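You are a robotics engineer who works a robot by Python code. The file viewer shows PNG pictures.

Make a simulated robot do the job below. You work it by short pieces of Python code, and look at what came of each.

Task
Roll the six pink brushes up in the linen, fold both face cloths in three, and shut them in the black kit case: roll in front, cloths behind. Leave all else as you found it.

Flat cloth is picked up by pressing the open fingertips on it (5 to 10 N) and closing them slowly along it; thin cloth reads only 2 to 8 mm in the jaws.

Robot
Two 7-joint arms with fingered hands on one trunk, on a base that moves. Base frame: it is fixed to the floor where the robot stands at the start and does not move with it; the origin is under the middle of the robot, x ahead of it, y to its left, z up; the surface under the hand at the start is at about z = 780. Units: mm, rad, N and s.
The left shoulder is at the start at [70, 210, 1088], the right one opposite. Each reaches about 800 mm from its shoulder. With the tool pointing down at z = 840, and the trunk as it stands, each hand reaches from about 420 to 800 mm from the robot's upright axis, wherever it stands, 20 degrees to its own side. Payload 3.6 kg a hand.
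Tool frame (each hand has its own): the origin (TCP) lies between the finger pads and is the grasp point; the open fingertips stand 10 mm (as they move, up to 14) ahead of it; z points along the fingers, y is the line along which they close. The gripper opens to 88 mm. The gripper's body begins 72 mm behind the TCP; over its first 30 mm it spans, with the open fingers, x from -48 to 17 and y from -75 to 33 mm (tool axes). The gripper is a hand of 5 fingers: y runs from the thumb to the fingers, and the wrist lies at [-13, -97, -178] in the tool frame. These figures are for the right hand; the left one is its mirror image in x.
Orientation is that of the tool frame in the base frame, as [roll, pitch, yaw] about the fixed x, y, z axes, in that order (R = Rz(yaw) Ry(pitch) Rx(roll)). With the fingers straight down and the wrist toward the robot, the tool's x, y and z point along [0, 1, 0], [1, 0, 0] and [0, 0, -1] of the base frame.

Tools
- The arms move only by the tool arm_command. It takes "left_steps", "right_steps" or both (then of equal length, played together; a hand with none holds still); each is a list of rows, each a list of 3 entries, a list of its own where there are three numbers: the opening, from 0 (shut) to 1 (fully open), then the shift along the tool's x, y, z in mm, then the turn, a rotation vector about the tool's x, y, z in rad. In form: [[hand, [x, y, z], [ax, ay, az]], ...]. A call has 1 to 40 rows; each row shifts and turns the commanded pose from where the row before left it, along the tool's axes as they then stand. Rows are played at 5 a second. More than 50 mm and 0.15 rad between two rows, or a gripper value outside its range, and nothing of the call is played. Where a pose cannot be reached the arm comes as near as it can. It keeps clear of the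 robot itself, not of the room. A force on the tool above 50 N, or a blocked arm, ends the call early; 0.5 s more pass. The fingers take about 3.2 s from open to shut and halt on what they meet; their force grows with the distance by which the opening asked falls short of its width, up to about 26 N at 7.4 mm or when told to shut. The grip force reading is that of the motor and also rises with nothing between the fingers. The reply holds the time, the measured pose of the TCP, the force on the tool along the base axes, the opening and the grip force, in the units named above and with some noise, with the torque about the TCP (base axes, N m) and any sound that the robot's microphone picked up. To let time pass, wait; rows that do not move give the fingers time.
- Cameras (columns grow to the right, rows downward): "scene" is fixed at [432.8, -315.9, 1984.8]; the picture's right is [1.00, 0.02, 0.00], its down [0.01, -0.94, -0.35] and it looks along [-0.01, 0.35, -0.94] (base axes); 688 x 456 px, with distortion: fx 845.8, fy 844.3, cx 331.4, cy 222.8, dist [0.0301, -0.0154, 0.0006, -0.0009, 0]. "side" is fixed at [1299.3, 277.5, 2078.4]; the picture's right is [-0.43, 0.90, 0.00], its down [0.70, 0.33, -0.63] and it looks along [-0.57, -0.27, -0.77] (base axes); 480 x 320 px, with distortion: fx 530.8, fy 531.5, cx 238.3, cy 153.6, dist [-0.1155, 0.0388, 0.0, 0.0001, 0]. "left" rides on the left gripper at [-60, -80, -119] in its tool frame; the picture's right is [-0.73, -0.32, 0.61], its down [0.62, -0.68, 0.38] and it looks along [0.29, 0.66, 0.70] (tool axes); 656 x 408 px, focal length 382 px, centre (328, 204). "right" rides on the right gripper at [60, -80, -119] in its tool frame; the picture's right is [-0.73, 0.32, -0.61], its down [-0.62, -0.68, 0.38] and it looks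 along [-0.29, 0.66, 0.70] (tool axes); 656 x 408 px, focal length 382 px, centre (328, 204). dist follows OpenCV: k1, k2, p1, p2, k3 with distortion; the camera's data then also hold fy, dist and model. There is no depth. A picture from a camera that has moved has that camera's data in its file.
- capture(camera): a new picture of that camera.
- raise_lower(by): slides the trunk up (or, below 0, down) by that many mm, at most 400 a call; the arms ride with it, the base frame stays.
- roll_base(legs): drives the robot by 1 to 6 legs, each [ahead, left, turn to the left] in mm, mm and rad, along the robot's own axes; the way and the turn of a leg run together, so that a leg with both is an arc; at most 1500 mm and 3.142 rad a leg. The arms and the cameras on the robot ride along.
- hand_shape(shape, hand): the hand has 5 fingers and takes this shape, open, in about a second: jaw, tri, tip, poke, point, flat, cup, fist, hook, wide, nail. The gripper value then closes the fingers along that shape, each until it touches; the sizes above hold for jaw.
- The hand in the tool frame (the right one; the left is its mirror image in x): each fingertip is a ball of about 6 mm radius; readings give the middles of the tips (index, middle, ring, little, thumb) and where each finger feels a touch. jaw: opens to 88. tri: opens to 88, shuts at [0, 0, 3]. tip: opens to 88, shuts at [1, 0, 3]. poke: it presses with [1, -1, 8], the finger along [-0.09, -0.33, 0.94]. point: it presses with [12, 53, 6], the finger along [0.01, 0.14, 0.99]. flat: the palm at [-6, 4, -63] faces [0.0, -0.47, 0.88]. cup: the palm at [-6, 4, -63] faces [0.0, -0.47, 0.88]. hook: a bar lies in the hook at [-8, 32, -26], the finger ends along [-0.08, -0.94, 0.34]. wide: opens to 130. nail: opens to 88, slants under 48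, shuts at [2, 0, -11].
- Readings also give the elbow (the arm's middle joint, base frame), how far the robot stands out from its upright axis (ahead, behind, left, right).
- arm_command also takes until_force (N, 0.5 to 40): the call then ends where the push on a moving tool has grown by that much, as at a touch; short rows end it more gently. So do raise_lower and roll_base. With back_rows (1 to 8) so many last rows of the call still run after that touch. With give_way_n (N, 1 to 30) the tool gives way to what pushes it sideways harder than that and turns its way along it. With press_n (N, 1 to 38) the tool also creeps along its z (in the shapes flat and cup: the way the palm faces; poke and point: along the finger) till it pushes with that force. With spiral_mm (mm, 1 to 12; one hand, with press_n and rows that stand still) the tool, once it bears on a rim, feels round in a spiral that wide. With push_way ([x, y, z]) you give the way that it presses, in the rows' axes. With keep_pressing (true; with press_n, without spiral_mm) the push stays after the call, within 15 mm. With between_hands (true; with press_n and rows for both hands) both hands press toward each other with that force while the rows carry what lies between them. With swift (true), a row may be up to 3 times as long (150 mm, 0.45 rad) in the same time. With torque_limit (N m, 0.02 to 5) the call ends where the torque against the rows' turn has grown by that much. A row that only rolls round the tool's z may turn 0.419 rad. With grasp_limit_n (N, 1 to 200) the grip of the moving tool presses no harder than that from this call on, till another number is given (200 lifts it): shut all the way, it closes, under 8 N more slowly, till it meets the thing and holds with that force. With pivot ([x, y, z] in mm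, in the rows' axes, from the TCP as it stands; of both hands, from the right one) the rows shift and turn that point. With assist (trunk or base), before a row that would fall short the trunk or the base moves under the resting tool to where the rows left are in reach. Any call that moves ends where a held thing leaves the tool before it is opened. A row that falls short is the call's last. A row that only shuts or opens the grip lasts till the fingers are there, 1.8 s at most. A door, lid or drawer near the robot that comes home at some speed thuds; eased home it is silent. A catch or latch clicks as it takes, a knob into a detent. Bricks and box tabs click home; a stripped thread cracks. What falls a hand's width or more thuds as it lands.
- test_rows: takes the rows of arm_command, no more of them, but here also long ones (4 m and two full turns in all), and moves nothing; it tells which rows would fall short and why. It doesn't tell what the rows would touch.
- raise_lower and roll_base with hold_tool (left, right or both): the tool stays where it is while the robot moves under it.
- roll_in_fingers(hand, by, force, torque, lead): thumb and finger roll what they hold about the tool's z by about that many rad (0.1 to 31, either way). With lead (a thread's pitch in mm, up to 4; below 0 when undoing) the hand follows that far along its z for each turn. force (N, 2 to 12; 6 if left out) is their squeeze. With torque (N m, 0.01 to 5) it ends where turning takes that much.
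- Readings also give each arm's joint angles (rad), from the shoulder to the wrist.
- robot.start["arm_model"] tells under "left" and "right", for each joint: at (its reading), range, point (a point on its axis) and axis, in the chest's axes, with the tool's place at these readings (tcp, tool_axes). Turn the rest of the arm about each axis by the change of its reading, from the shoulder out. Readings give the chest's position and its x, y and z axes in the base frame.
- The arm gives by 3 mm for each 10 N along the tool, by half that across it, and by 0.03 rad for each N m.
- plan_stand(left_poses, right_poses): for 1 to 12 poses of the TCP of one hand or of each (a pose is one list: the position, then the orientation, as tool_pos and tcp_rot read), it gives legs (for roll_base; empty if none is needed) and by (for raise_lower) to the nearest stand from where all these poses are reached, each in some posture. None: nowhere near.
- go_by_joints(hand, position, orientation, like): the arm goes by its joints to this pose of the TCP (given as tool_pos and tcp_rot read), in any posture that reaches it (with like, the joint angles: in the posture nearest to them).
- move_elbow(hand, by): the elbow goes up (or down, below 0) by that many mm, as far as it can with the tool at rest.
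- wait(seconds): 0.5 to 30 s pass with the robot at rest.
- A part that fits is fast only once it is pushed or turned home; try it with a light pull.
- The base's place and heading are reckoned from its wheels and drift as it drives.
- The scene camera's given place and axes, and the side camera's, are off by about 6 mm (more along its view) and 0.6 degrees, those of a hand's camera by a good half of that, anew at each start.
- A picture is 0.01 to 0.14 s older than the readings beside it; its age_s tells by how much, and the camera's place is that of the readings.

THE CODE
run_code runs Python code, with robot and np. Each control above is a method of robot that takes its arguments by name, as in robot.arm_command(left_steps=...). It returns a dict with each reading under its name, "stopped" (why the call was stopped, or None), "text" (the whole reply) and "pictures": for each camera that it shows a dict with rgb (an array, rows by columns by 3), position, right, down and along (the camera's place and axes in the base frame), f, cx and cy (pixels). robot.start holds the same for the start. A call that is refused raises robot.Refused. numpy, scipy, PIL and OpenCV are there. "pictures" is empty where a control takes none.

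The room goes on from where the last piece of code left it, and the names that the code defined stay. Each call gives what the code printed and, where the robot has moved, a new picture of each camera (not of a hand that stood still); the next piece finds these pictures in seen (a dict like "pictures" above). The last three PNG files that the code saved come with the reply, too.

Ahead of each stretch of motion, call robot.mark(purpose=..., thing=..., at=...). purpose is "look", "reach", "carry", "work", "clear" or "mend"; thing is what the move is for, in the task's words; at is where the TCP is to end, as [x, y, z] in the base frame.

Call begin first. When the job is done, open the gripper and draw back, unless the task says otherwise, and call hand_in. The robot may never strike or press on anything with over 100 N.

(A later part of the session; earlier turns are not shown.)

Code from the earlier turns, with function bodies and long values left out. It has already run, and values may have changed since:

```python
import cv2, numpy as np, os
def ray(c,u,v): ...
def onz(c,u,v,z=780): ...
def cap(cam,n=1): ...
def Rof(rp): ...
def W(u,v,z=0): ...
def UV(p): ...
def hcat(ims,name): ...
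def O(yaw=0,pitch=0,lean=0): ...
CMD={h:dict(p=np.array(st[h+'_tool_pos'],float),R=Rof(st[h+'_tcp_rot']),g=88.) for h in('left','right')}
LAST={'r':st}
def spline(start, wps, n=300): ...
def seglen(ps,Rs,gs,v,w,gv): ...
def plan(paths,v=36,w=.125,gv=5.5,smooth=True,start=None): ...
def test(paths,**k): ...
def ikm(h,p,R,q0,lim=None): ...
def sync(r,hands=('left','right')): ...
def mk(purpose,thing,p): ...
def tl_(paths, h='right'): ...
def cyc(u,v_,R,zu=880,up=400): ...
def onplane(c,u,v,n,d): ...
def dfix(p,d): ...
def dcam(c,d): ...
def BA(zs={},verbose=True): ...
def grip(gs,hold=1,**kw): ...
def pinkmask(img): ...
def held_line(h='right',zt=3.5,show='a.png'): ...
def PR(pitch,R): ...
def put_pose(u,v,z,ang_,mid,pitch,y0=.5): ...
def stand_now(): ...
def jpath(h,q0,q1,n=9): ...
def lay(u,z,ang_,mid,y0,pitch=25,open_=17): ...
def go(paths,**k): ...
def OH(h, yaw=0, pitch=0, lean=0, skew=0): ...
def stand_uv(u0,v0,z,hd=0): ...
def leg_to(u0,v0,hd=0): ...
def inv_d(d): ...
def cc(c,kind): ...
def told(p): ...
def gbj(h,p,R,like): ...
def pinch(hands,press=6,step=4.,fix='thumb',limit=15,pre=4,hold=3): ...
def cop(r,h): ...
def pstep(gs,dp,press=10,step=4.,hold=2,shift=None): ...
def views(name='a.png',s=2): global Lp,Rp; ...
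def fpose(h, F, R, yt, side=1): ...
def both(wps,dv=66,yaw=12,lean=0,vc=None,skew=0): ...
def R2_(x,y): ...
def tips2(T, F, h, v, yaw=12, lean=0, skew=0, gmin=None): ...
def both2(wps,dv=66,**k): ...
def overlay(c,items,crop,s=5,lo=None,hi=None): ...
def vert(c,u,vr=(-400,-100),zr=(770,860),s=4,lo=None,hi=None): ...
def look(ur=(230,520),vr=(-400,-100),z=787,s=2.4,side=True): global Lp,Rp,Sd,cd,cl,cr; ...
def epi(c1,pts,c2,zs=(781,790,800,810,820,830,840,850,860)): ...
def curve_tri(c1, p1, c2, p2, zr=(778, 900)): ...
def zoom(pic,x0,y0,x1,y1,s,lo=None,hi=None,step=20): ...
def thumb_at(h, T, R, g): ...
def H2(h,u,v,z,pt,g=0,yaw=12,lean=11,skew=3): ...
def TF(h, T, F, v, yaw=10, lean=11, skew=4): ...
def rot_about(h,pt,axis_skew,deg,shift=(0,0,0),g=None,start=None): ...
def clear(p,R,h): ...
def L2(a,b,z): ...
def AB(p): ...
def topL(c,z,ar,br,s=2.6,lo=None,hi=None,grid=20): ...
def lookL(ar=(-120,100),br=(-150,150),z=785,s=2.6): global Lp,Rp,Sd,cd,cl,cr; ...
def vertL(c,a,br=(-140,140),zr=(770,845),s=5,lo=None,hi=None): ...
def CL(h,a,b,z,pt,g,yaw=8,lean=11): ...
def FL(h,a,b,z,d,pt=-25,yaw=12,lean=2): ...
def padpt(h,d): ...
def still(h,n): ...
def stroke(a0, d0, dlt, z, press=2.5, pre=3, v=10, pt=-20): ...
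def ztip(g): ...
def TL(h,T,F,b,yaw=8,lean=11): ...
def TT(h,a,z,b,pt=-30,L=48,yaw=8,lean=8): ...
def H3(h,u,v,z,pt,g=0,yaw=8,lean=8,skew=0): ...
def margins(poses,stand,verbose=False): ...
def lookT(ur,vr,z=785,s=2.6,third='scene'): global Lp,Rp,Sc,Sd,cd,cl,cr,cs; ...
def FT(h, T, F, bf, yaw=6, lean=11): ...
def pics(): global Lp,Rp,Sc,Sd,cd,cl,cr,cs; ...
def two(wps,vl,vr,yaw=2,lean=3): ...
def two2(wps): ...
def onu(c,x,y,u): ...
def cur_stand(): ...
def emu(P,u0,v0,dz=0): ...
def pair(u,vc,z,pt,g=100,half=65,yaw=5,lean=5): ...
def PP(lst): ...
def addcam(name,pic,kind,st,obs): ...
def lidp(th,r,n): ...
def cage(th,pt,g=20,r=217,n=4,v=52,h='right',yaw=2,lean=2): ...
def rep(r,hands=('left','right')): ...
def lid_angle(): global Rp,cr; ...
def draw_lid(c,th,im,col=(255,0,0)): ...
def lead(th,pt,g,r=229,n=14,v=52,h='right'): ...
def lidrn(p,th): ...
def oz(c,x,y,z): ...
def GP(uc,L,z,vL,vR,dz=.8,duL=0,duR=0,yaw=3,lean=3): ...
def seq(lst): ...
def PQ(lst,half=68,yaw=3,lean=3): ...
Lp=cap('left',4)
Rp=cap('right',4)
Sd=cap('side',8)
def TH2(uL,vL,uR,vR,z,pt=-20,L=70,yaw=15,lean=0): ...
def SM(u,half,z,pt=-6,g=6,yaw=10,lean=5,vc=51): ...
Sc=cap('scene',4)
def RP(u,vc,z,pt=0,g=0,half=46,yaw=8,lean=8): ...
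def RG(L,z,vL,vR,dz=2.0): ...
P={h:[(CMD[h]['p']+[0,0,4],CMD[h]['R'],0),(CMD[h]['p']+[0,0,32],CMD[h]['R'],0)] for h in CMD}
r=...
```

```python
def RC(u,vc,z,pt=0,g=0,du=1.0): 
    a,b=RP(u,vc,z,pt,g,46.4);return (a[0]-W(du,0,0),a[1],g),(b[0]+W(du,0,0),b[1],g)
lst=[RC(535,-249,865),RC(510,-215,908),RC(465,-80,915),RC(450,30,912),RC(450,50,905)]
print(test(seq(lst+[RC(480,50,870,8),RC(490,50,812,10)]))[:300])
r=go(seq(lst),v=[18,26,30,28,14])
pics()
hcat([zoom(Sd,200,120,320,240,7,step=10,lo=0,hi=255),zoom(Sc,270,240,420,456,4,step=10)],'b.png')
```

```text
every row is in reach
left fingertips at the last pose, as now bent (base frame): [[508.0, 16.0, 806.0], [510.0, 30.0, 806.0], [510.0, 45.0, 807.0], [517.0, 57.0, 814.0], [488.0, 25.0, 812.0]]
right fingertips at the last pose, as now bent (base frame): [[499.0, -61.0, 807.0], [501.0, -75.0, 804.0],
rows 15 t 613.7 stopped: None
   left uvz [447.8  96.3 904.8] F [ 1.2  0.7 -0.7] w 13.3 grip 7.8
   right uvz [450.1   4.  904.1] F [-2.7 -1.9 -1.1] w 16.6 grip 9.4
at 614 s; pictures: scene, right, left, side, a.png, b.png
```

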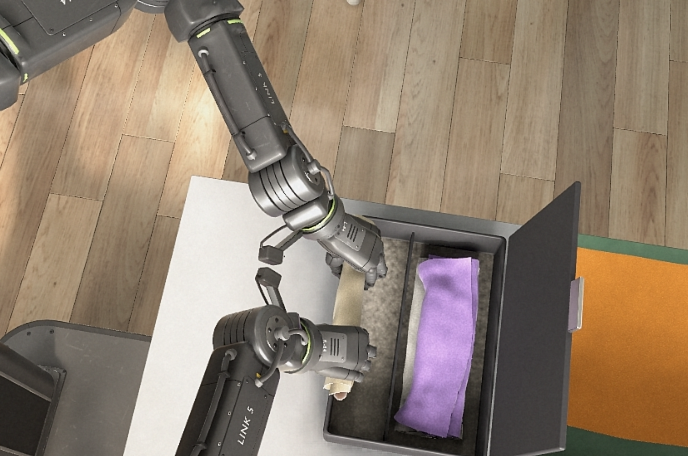

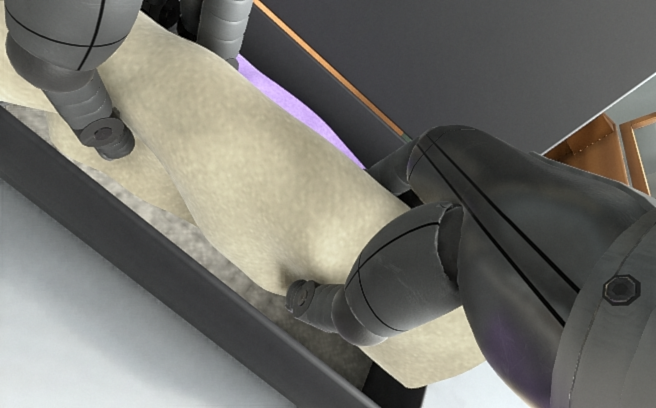

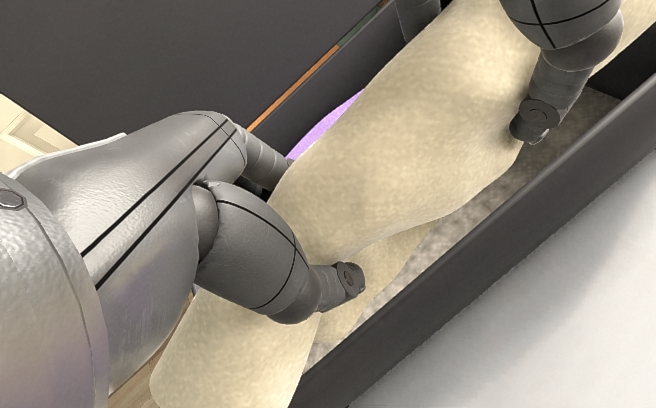

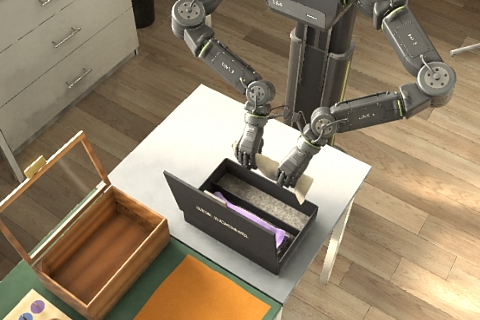

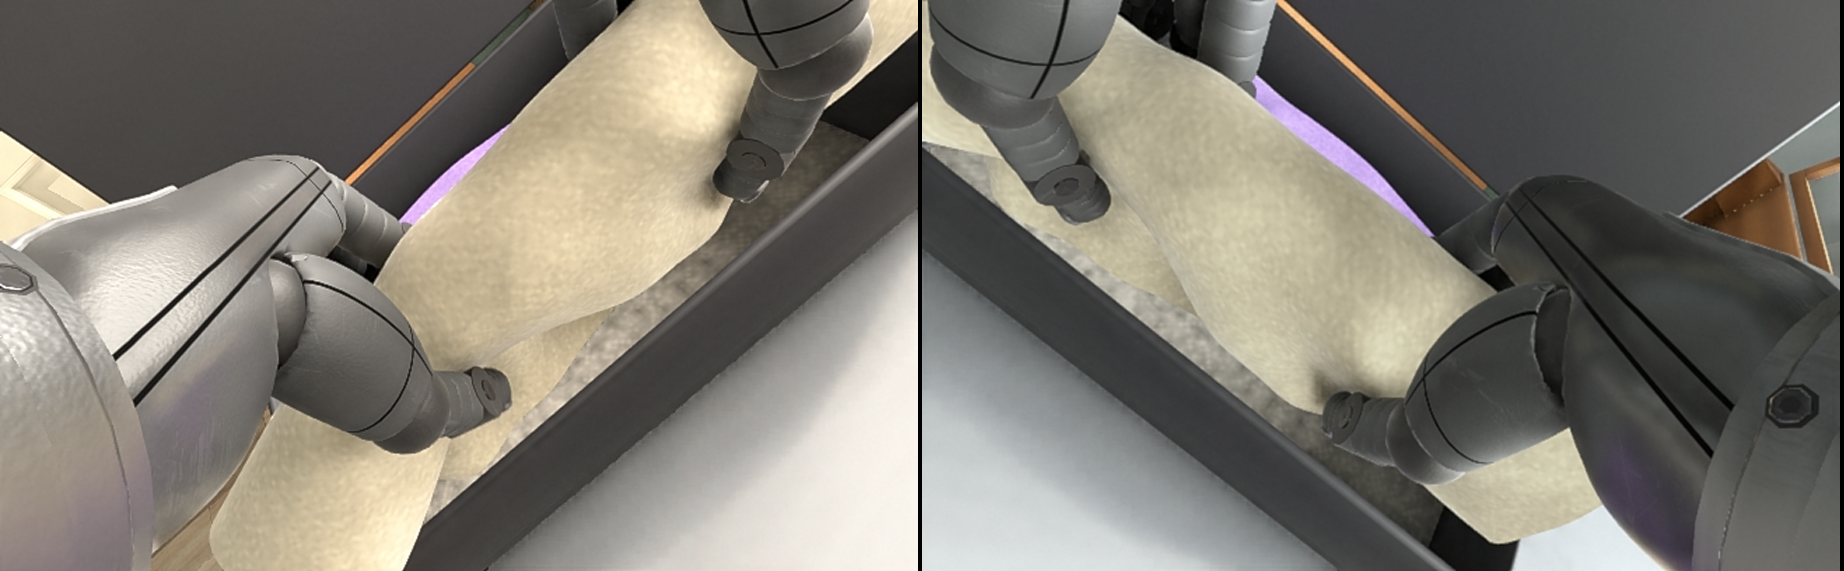

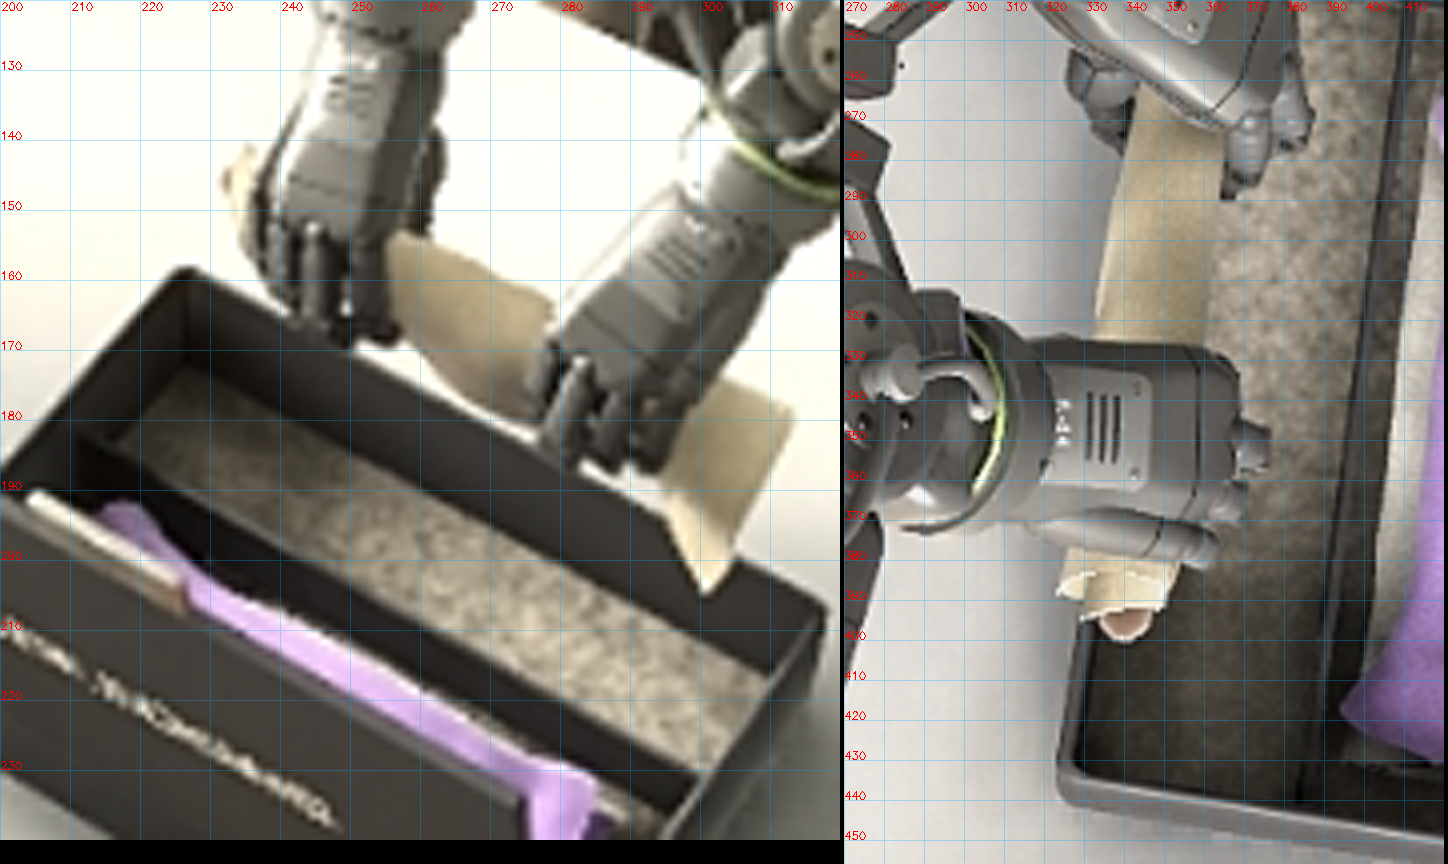

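```python
Sc8=cap('scene',12);Sd8=cap('side',16);cs=cc(Sc8,'scene');cd=cc(Sd8,'side')
hcat([zoom(Sc8,315,365,370,415,14,step=10),zoom(Sd8,222,130,252,165,20,step=10)],'a.png')
hcat([zoom(Sd8,280,165,325,215,14,step=10),zoom(Sc8,325,200,400,275,9,step=10)],'b.png')
for z in(905,915,925): print(z,oz(cs,340,400,z),oz(cs,340,393,z),oz(cs,324,389,z),oz(cs,349,391,z))
for u in(445,455,465,475): print(u,onu(cd,301,204.7,u).round(0),onu(cd,313,178.5,u).round(0))
```

```text
905 [461.6 -63.2 905. ] [460.2 -54.5 905. ] [439.3 -52.8 905. ] [471.1 -50.1 905. ]
915 [461.7 -64.8 915. ] [460.3 -56.2 915. ] [439.6 -54.6 915. ] [471.1 -51.9 915. ]
925 [461.8 -66.4 925. ] [460.5 -57.9 925. ] [439.9 -56.3 925. ] [471.1 -53.6 925. ]
445 [445. 159. 815.] [445. 180. 957.]
455 [455. 163. 831.] [455. 184. 971.]
465 [465. 167. 847.] [465. 188. 985.]
475 [475. 171. 863.] [475. 191. 999.]
at 614 s; pictures: a.png, b.png
```

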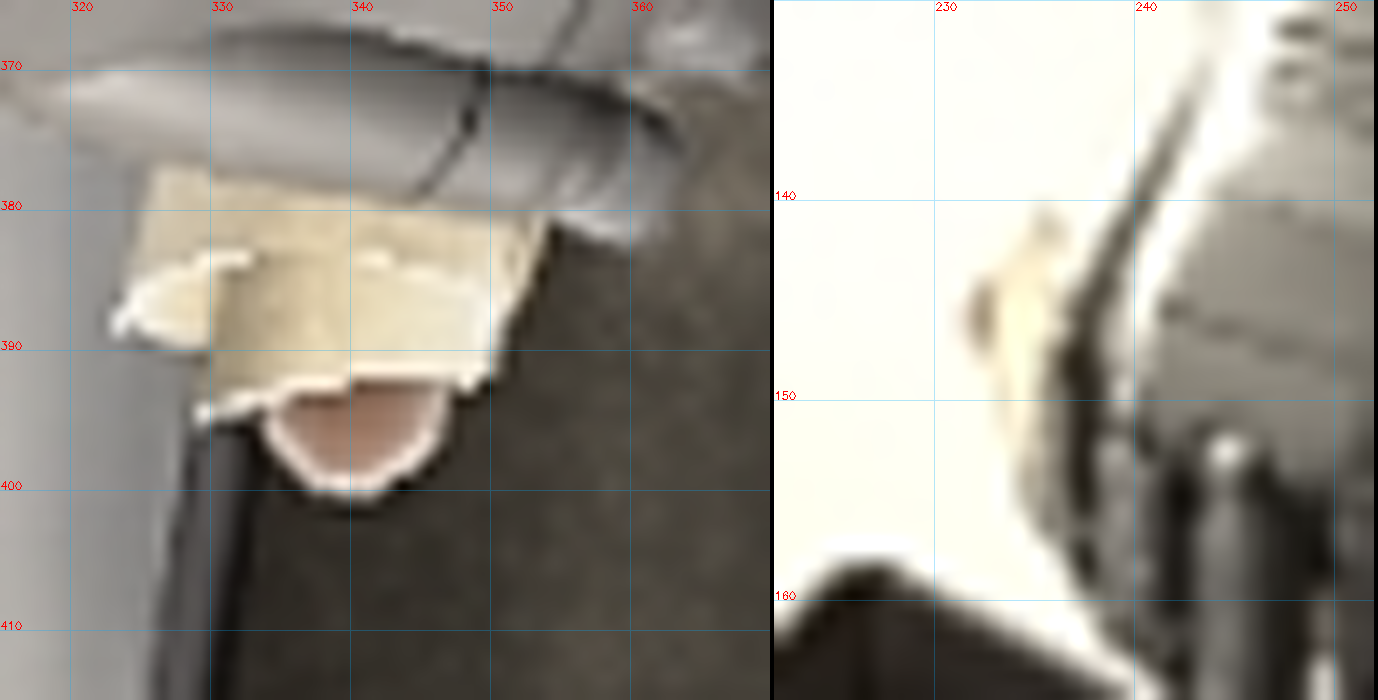

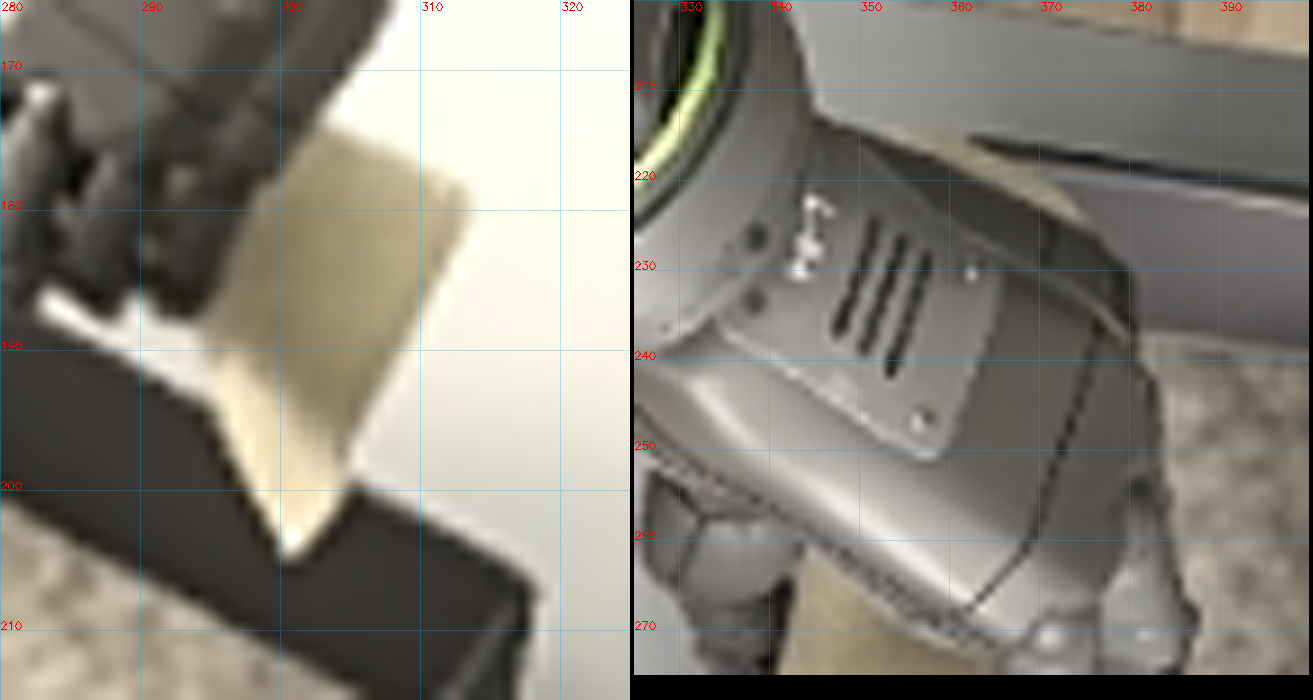

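```python
r=LAST['r']
def tool_of(p,h): return (Rof(r[h+'_tcp_rot']).T@(p-np.array(r[h+'_tool_pos']))).round(1)
def onx(c,x,y,h,xt):
    R=Rof(r[h+'_tcp_rot']);p0=np.array(r[h+'_tool_pos']);o=R.T@(c['position']-p0);w=R.T@ray(c,x,y);return (o+w*(xt-o[0])/w[0]).round(1)
for z in(925,935,945): print(z,'L pip',tool_of(onz(cs,387.3,269,z),'left'),'L thumb',tool_of(onz(cs,326,257,z),'left'),'R pip',tool_of(onz(cs,376.5,351,z),'right'))
cl=cc(Lp,'left');cr=cc(Rp,'right')
print('right thumb outline from left cam');
for px in[(546,138),(566,112),(589,66),(609,52),(620,30),(622,0)]: print(px,onx(cl,*px,'right',0))
print('left thumb outline from right cam');
for px in[(100,157),(81,143),(55,112),(43,93),(18,80),(6,52),(8,0)]: print(px,onx(cr,*px,'left',0))
hcat([zoom(Lp,380,0,656,170,3),zoom(Rp,0,0,276,170,3)],'a.png')
```

```text
925 L pip [ 19.8  45.5 -23.2] L thumb [ 12.  -36.6 -22. ] R pip [ -5.7  46.9 -21.8]
935 L pip [ 15.1  45.8 -32.6] L thumb [  7.4 -35.6 -31.5] R pip [ -6.5  46.4 -32. ]
945 L pip [ 10.5  46.  -42.1] L thumb [  2.8 -34.6 -41. ] R pip [ -7.4  45.9 -42.2]
right thumb outline from left cam
(546, 138) [  0.  -17.4   6.6]
(566, 112) [  0.  -24.5 -10.3]
(589, 66) [  0.  -30.3 -31.2]
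(609, 52) [  0.  -35.1 -37.2]
(620, 30) [ -0.  -36.9 -44.3]
(622, 0) [  0.  -36.2 -52.2]
left thumb outline from right cam
(100, 157) [  0.  -13.5   9.6]
(81, 143) [  0.  -20.1  -2.1]
(55, 112) [  0.  -27.  -19.7]
(43, 93) [  0.  -29.3 -27.9]
(18, 80) [  0.  -34.7 -34.3]
(6, 52) [ -0.  -35.8 -43.1]
(8, 0) [  0.  -33.1 -55.7]
at 614 s; pictures: a.png
```

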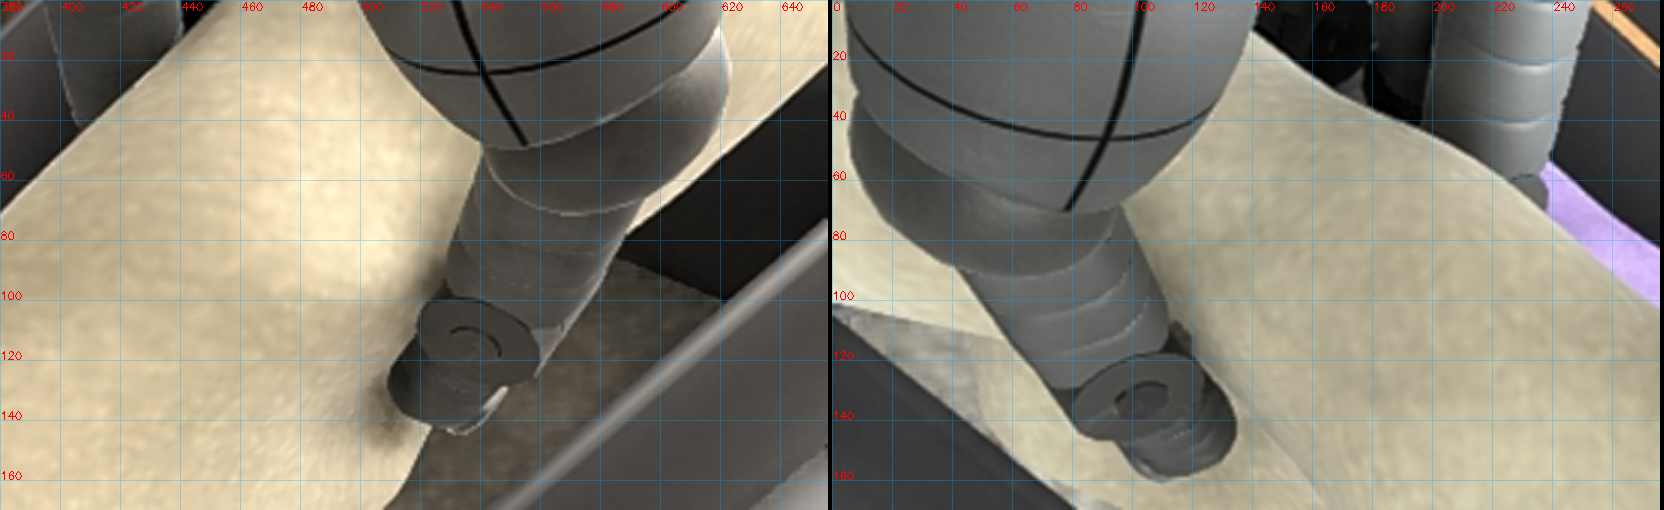

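```python
lst=[RC(424,47,897),RC(415,44,873),RC(455,42,870,2),RC(479,42,861,5),RC(486,42,840,6)]
print(test(seq(lst+[RC(486,42,816,6),RC(486,11,816,6),RC(498,11,840,6),RC(498,11,890,4)]))[:200])
r=go(seq(lst),v=[16,14,16,14,11],grasp_limit_n=6)
pics()
hcat([zoom(Sd,200,140,320,260,7,step=10,lo=0,hi=255),zoom(Sc,300,220,450,456,4,step=10)],'b.png')
```

```text
every row is in reach
left fingertips at the last pose, as now bent (base frame): [[510.0, -24.0, 886.0], [513.0, -10.0, 886.0], [512.0, 5.0, 886.0], [518.0, 17.0, 894.0], [490.0, -14.0, 890.0]]
right
rows 10 t 616.5 stopped: None
   left uvz [484.3  88.1 840.1] F [ 0.9 -0.8 -0.8] w 11.5 grip 3.2
   right uvz [486.3  -4.2 839.3] F [-2.  -0.8 -0.6] w 14.5 grip 6.0
at 617 s; pictures: scene, right, left, side, a.png, b.png
```

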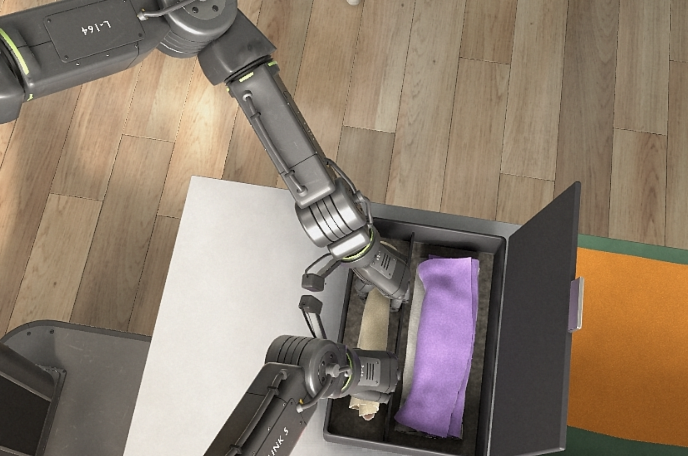

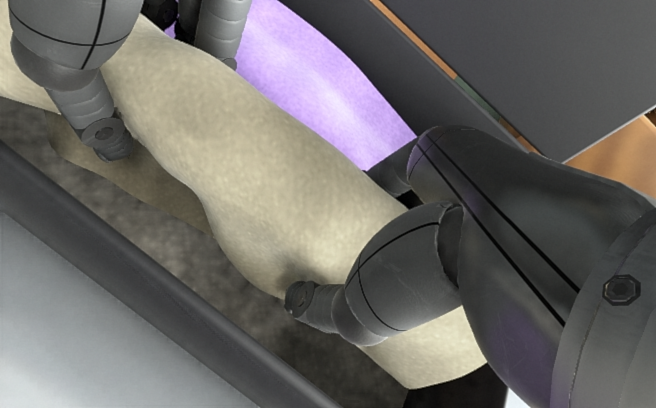

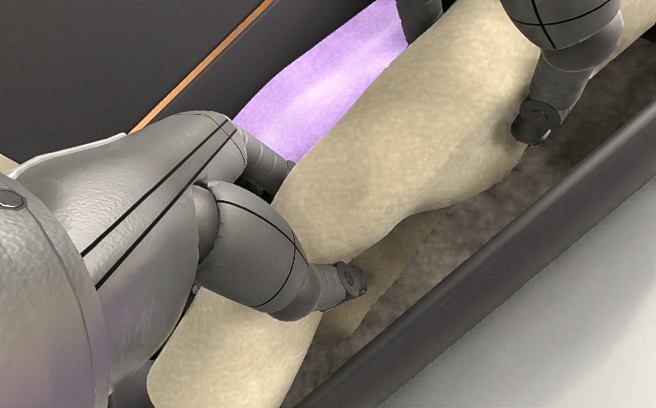

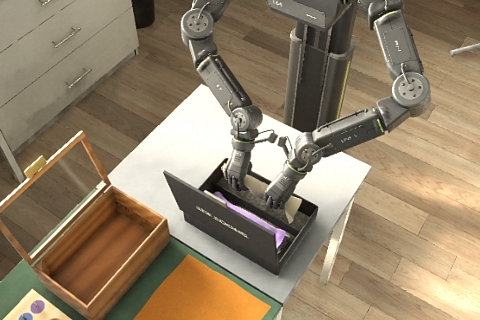

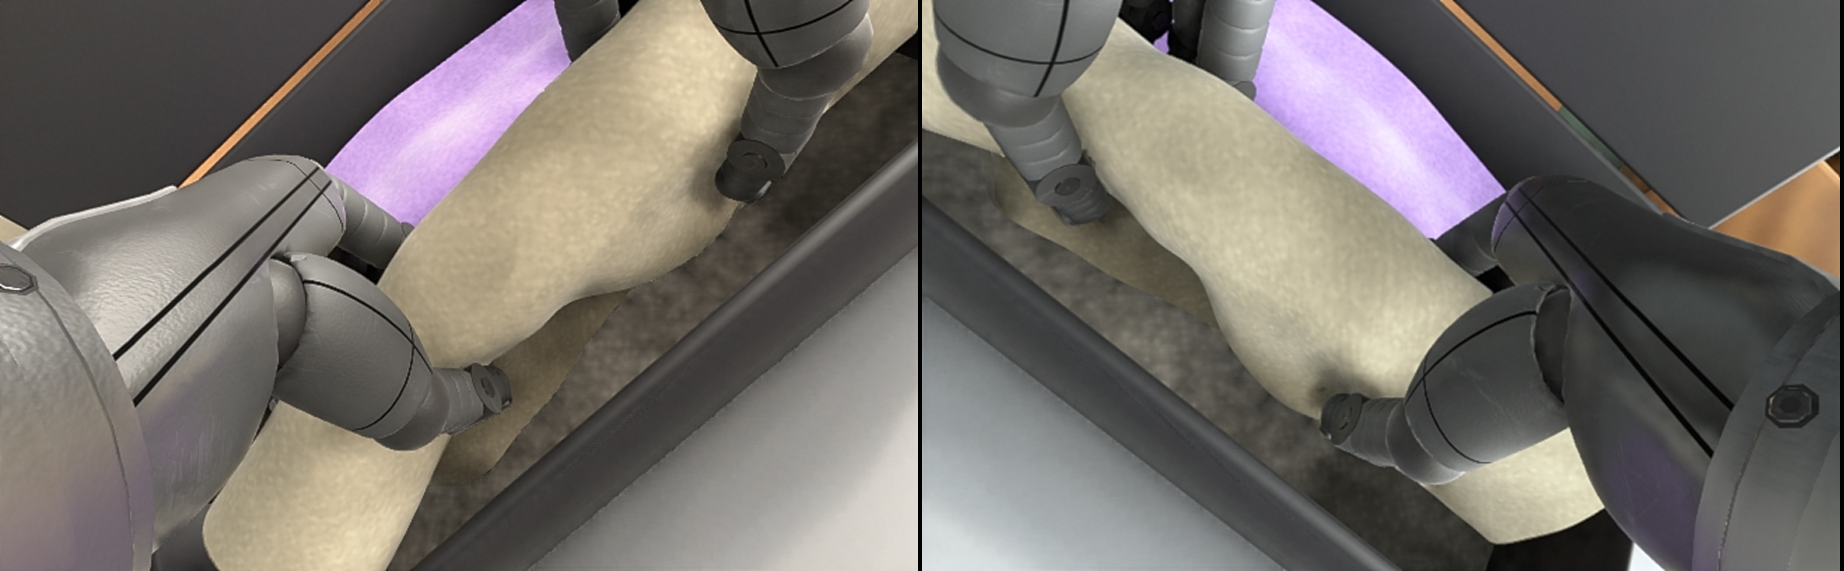

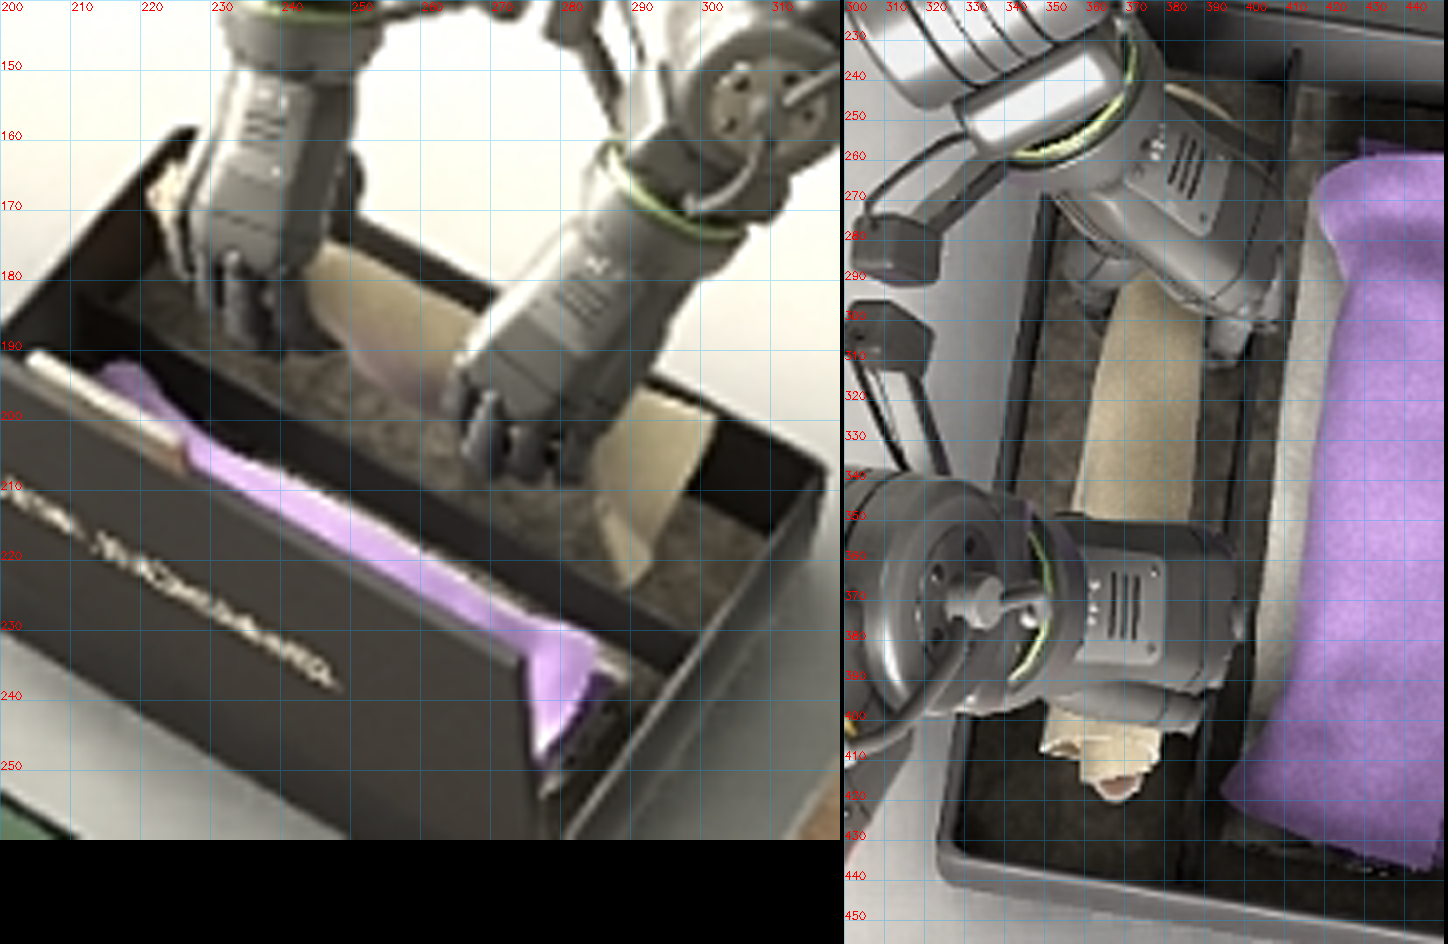

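```python
cd=cc(Sd,'side')
for u in(500,510,520): print(onu(cd,289.5,223.5,u).round(0))
lst=[RC(477,42,842,17),RC(476,42,830,20),RC(483,41,820,20),RC(491,39,813,20)]
t=test(seq(lst+[RC(490,11,813,20),RC(490,11,816,20,48),RC(494,11,850,14,56),RC(494,11,890,4,56)]));print(t[:400])
```

```text
[500. 156. 785.]
[510. 161. 802.]
[520. 165. 820.]
every row is in reach
left fingertips at the last pose, as now bent (base frame): [[506.0, -23.0, 886.0], [508.0, -8.0, 885.0], [507.0, 6.0, 886.0], [512.0, 18.0, 894.0], [485.0, -13.0, 888.0]]
right fingertips at the last pose, as now bent (base frame): [[496.0, -101.0, 886.0], [497.0, -114.0, 884.0], [494.0, -129.0, 884.0], [496.0, -143.0, 893.0], [472.0, -105.0, 888.0]]
at 618 s; pictures: scene, side
```

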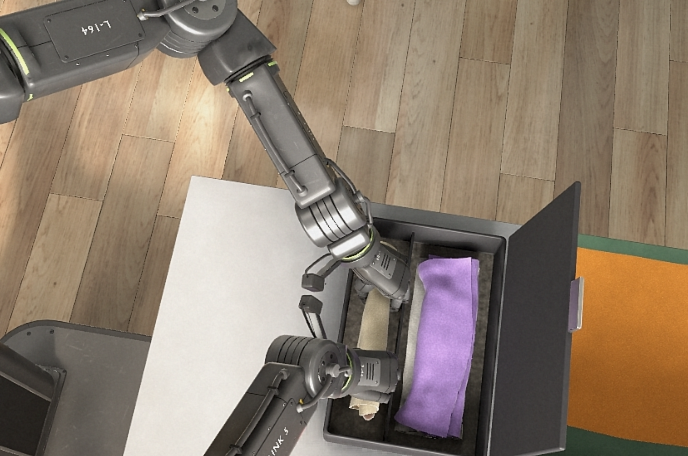

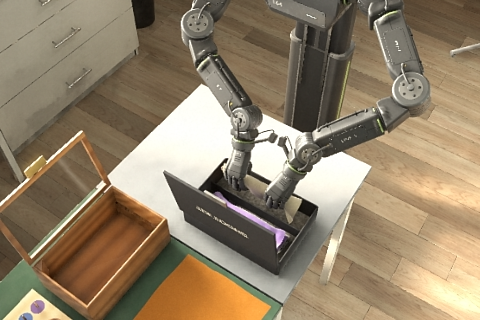

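```python
r=go(seq(lst),v=[9,8,7,7],w=.09)
pics()
hcat([zoom(Sd,200,140,320,260,7,step=10,lo=0,hi=255),zoom(Sc,300,220,450,456,4,step=10)],'b.png')
```

```text
rows 7 t 619.6 stopped: None
   left uvz [484.1  86.4 820.3] F [-8.8  3.6 14. ] w 6.7 grip 5.8
   right uvz [486.4  -5.  821.5] F [-13.8  -1.6  20.1] w 11.3 grip 6.0
  !! left off by 9.4
  !! right off by 10.4
at 620 s; pictures: scene, right, left, side, a.png, b.png
```

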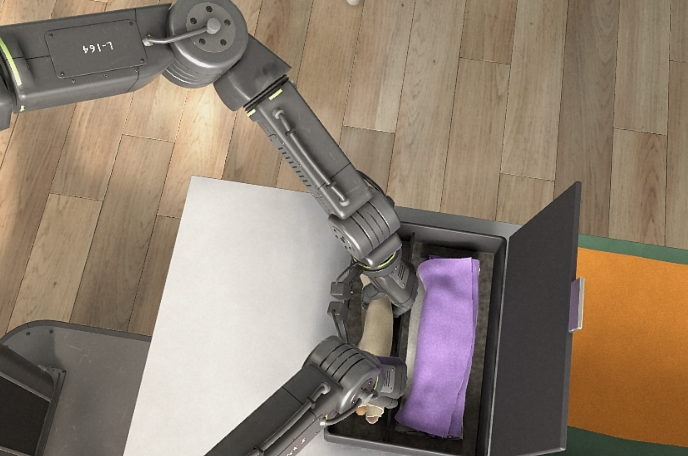

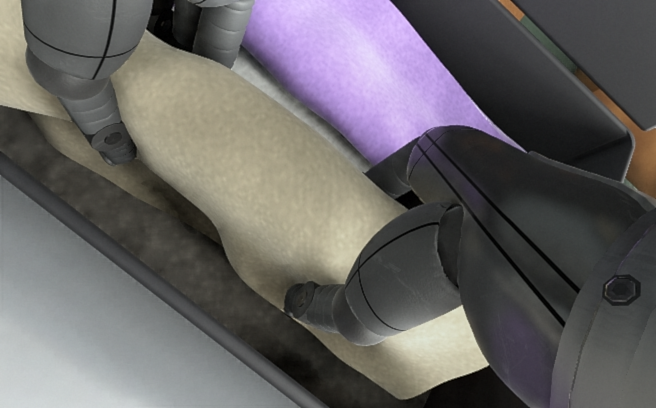

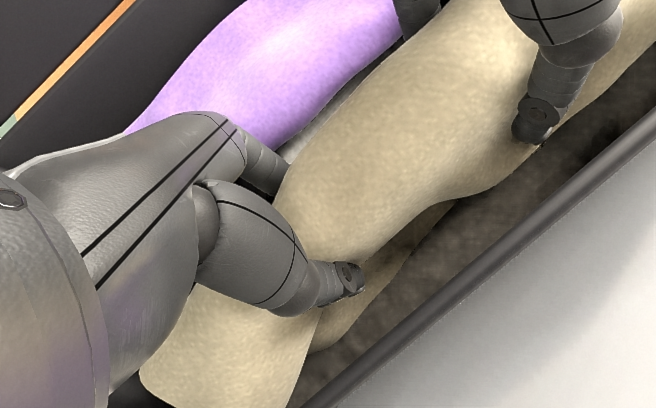

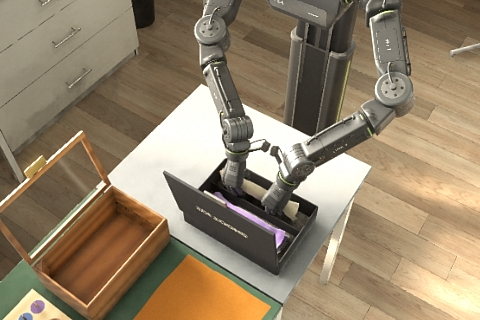

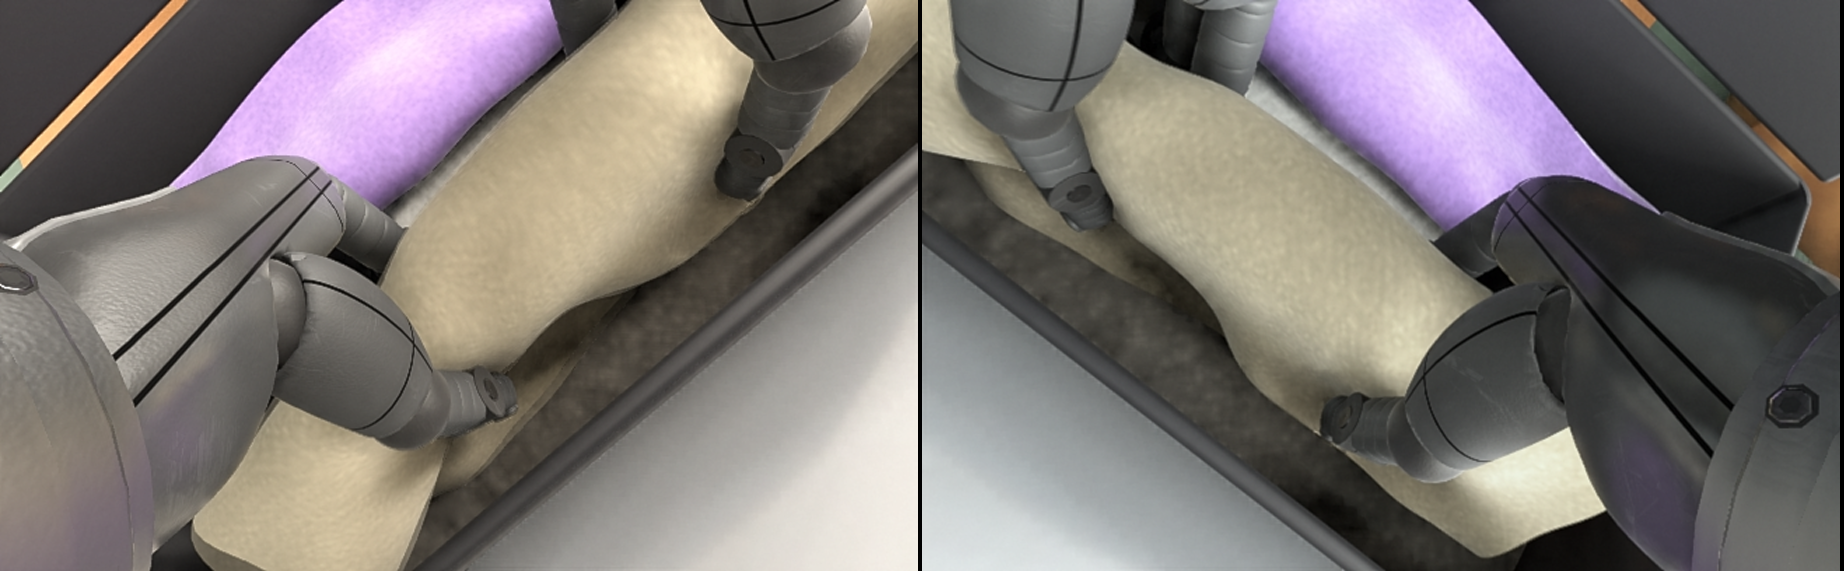

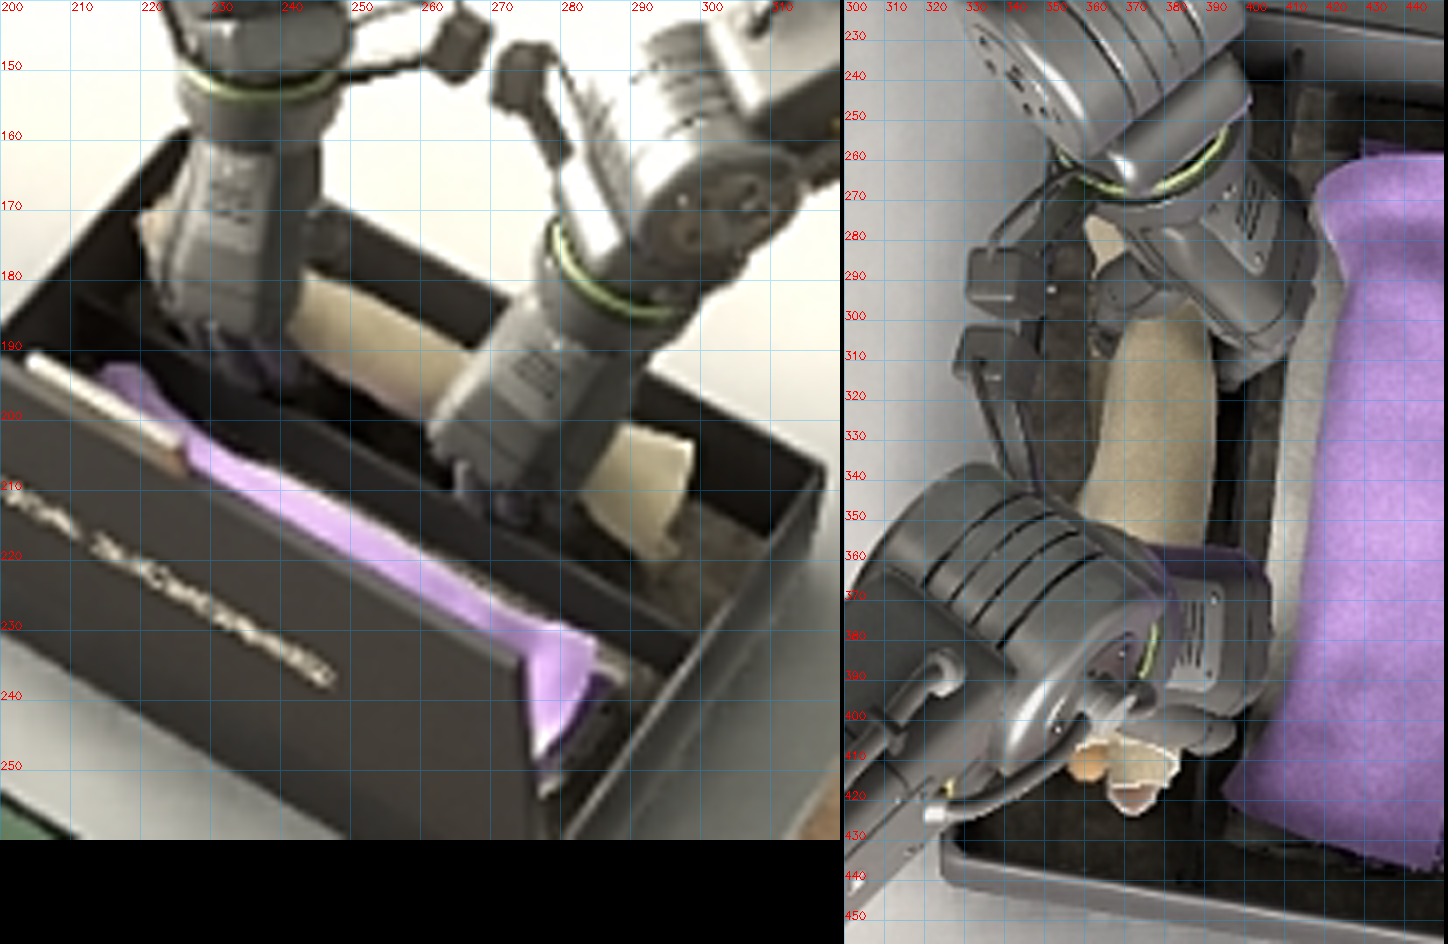

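```python
mk('mend','linen roll',RC(480,41,820,10)[0][0])
r=go(seq([RC(481,41,821,15),RC(481,41,820,10)]),v=8,w=.1,hold=1)
pics();Sc8=cap('scene',10);Sd8=cap('side',12);cs=cc(Sc8,'scene');cd=cc(Sd8,'side')
hcat([zoom(Sc8,320,380,410,450,10,step=10,lo=0,hi=255),zoom(Sd8,205,150,250,200,14,step=10)],'b.png')
hcat([zoom(Sc8,340,200,520,290,6,lo=0,hi=170,step=10)],'c.png')
```

```text
rows 4 t 621.5 stopped: None
   left uvz [480.   87.7 820.1] F [ 1.7 -2.  -1.3] w 4.6 grip 6.3
   right uvz [482.   -4.8 819.7] F [-2.1  1.  -0.5] w 11.5 grip 6.1
at 623 s; pictures: scene, right, left, side, a.png, b.png, c.png
```

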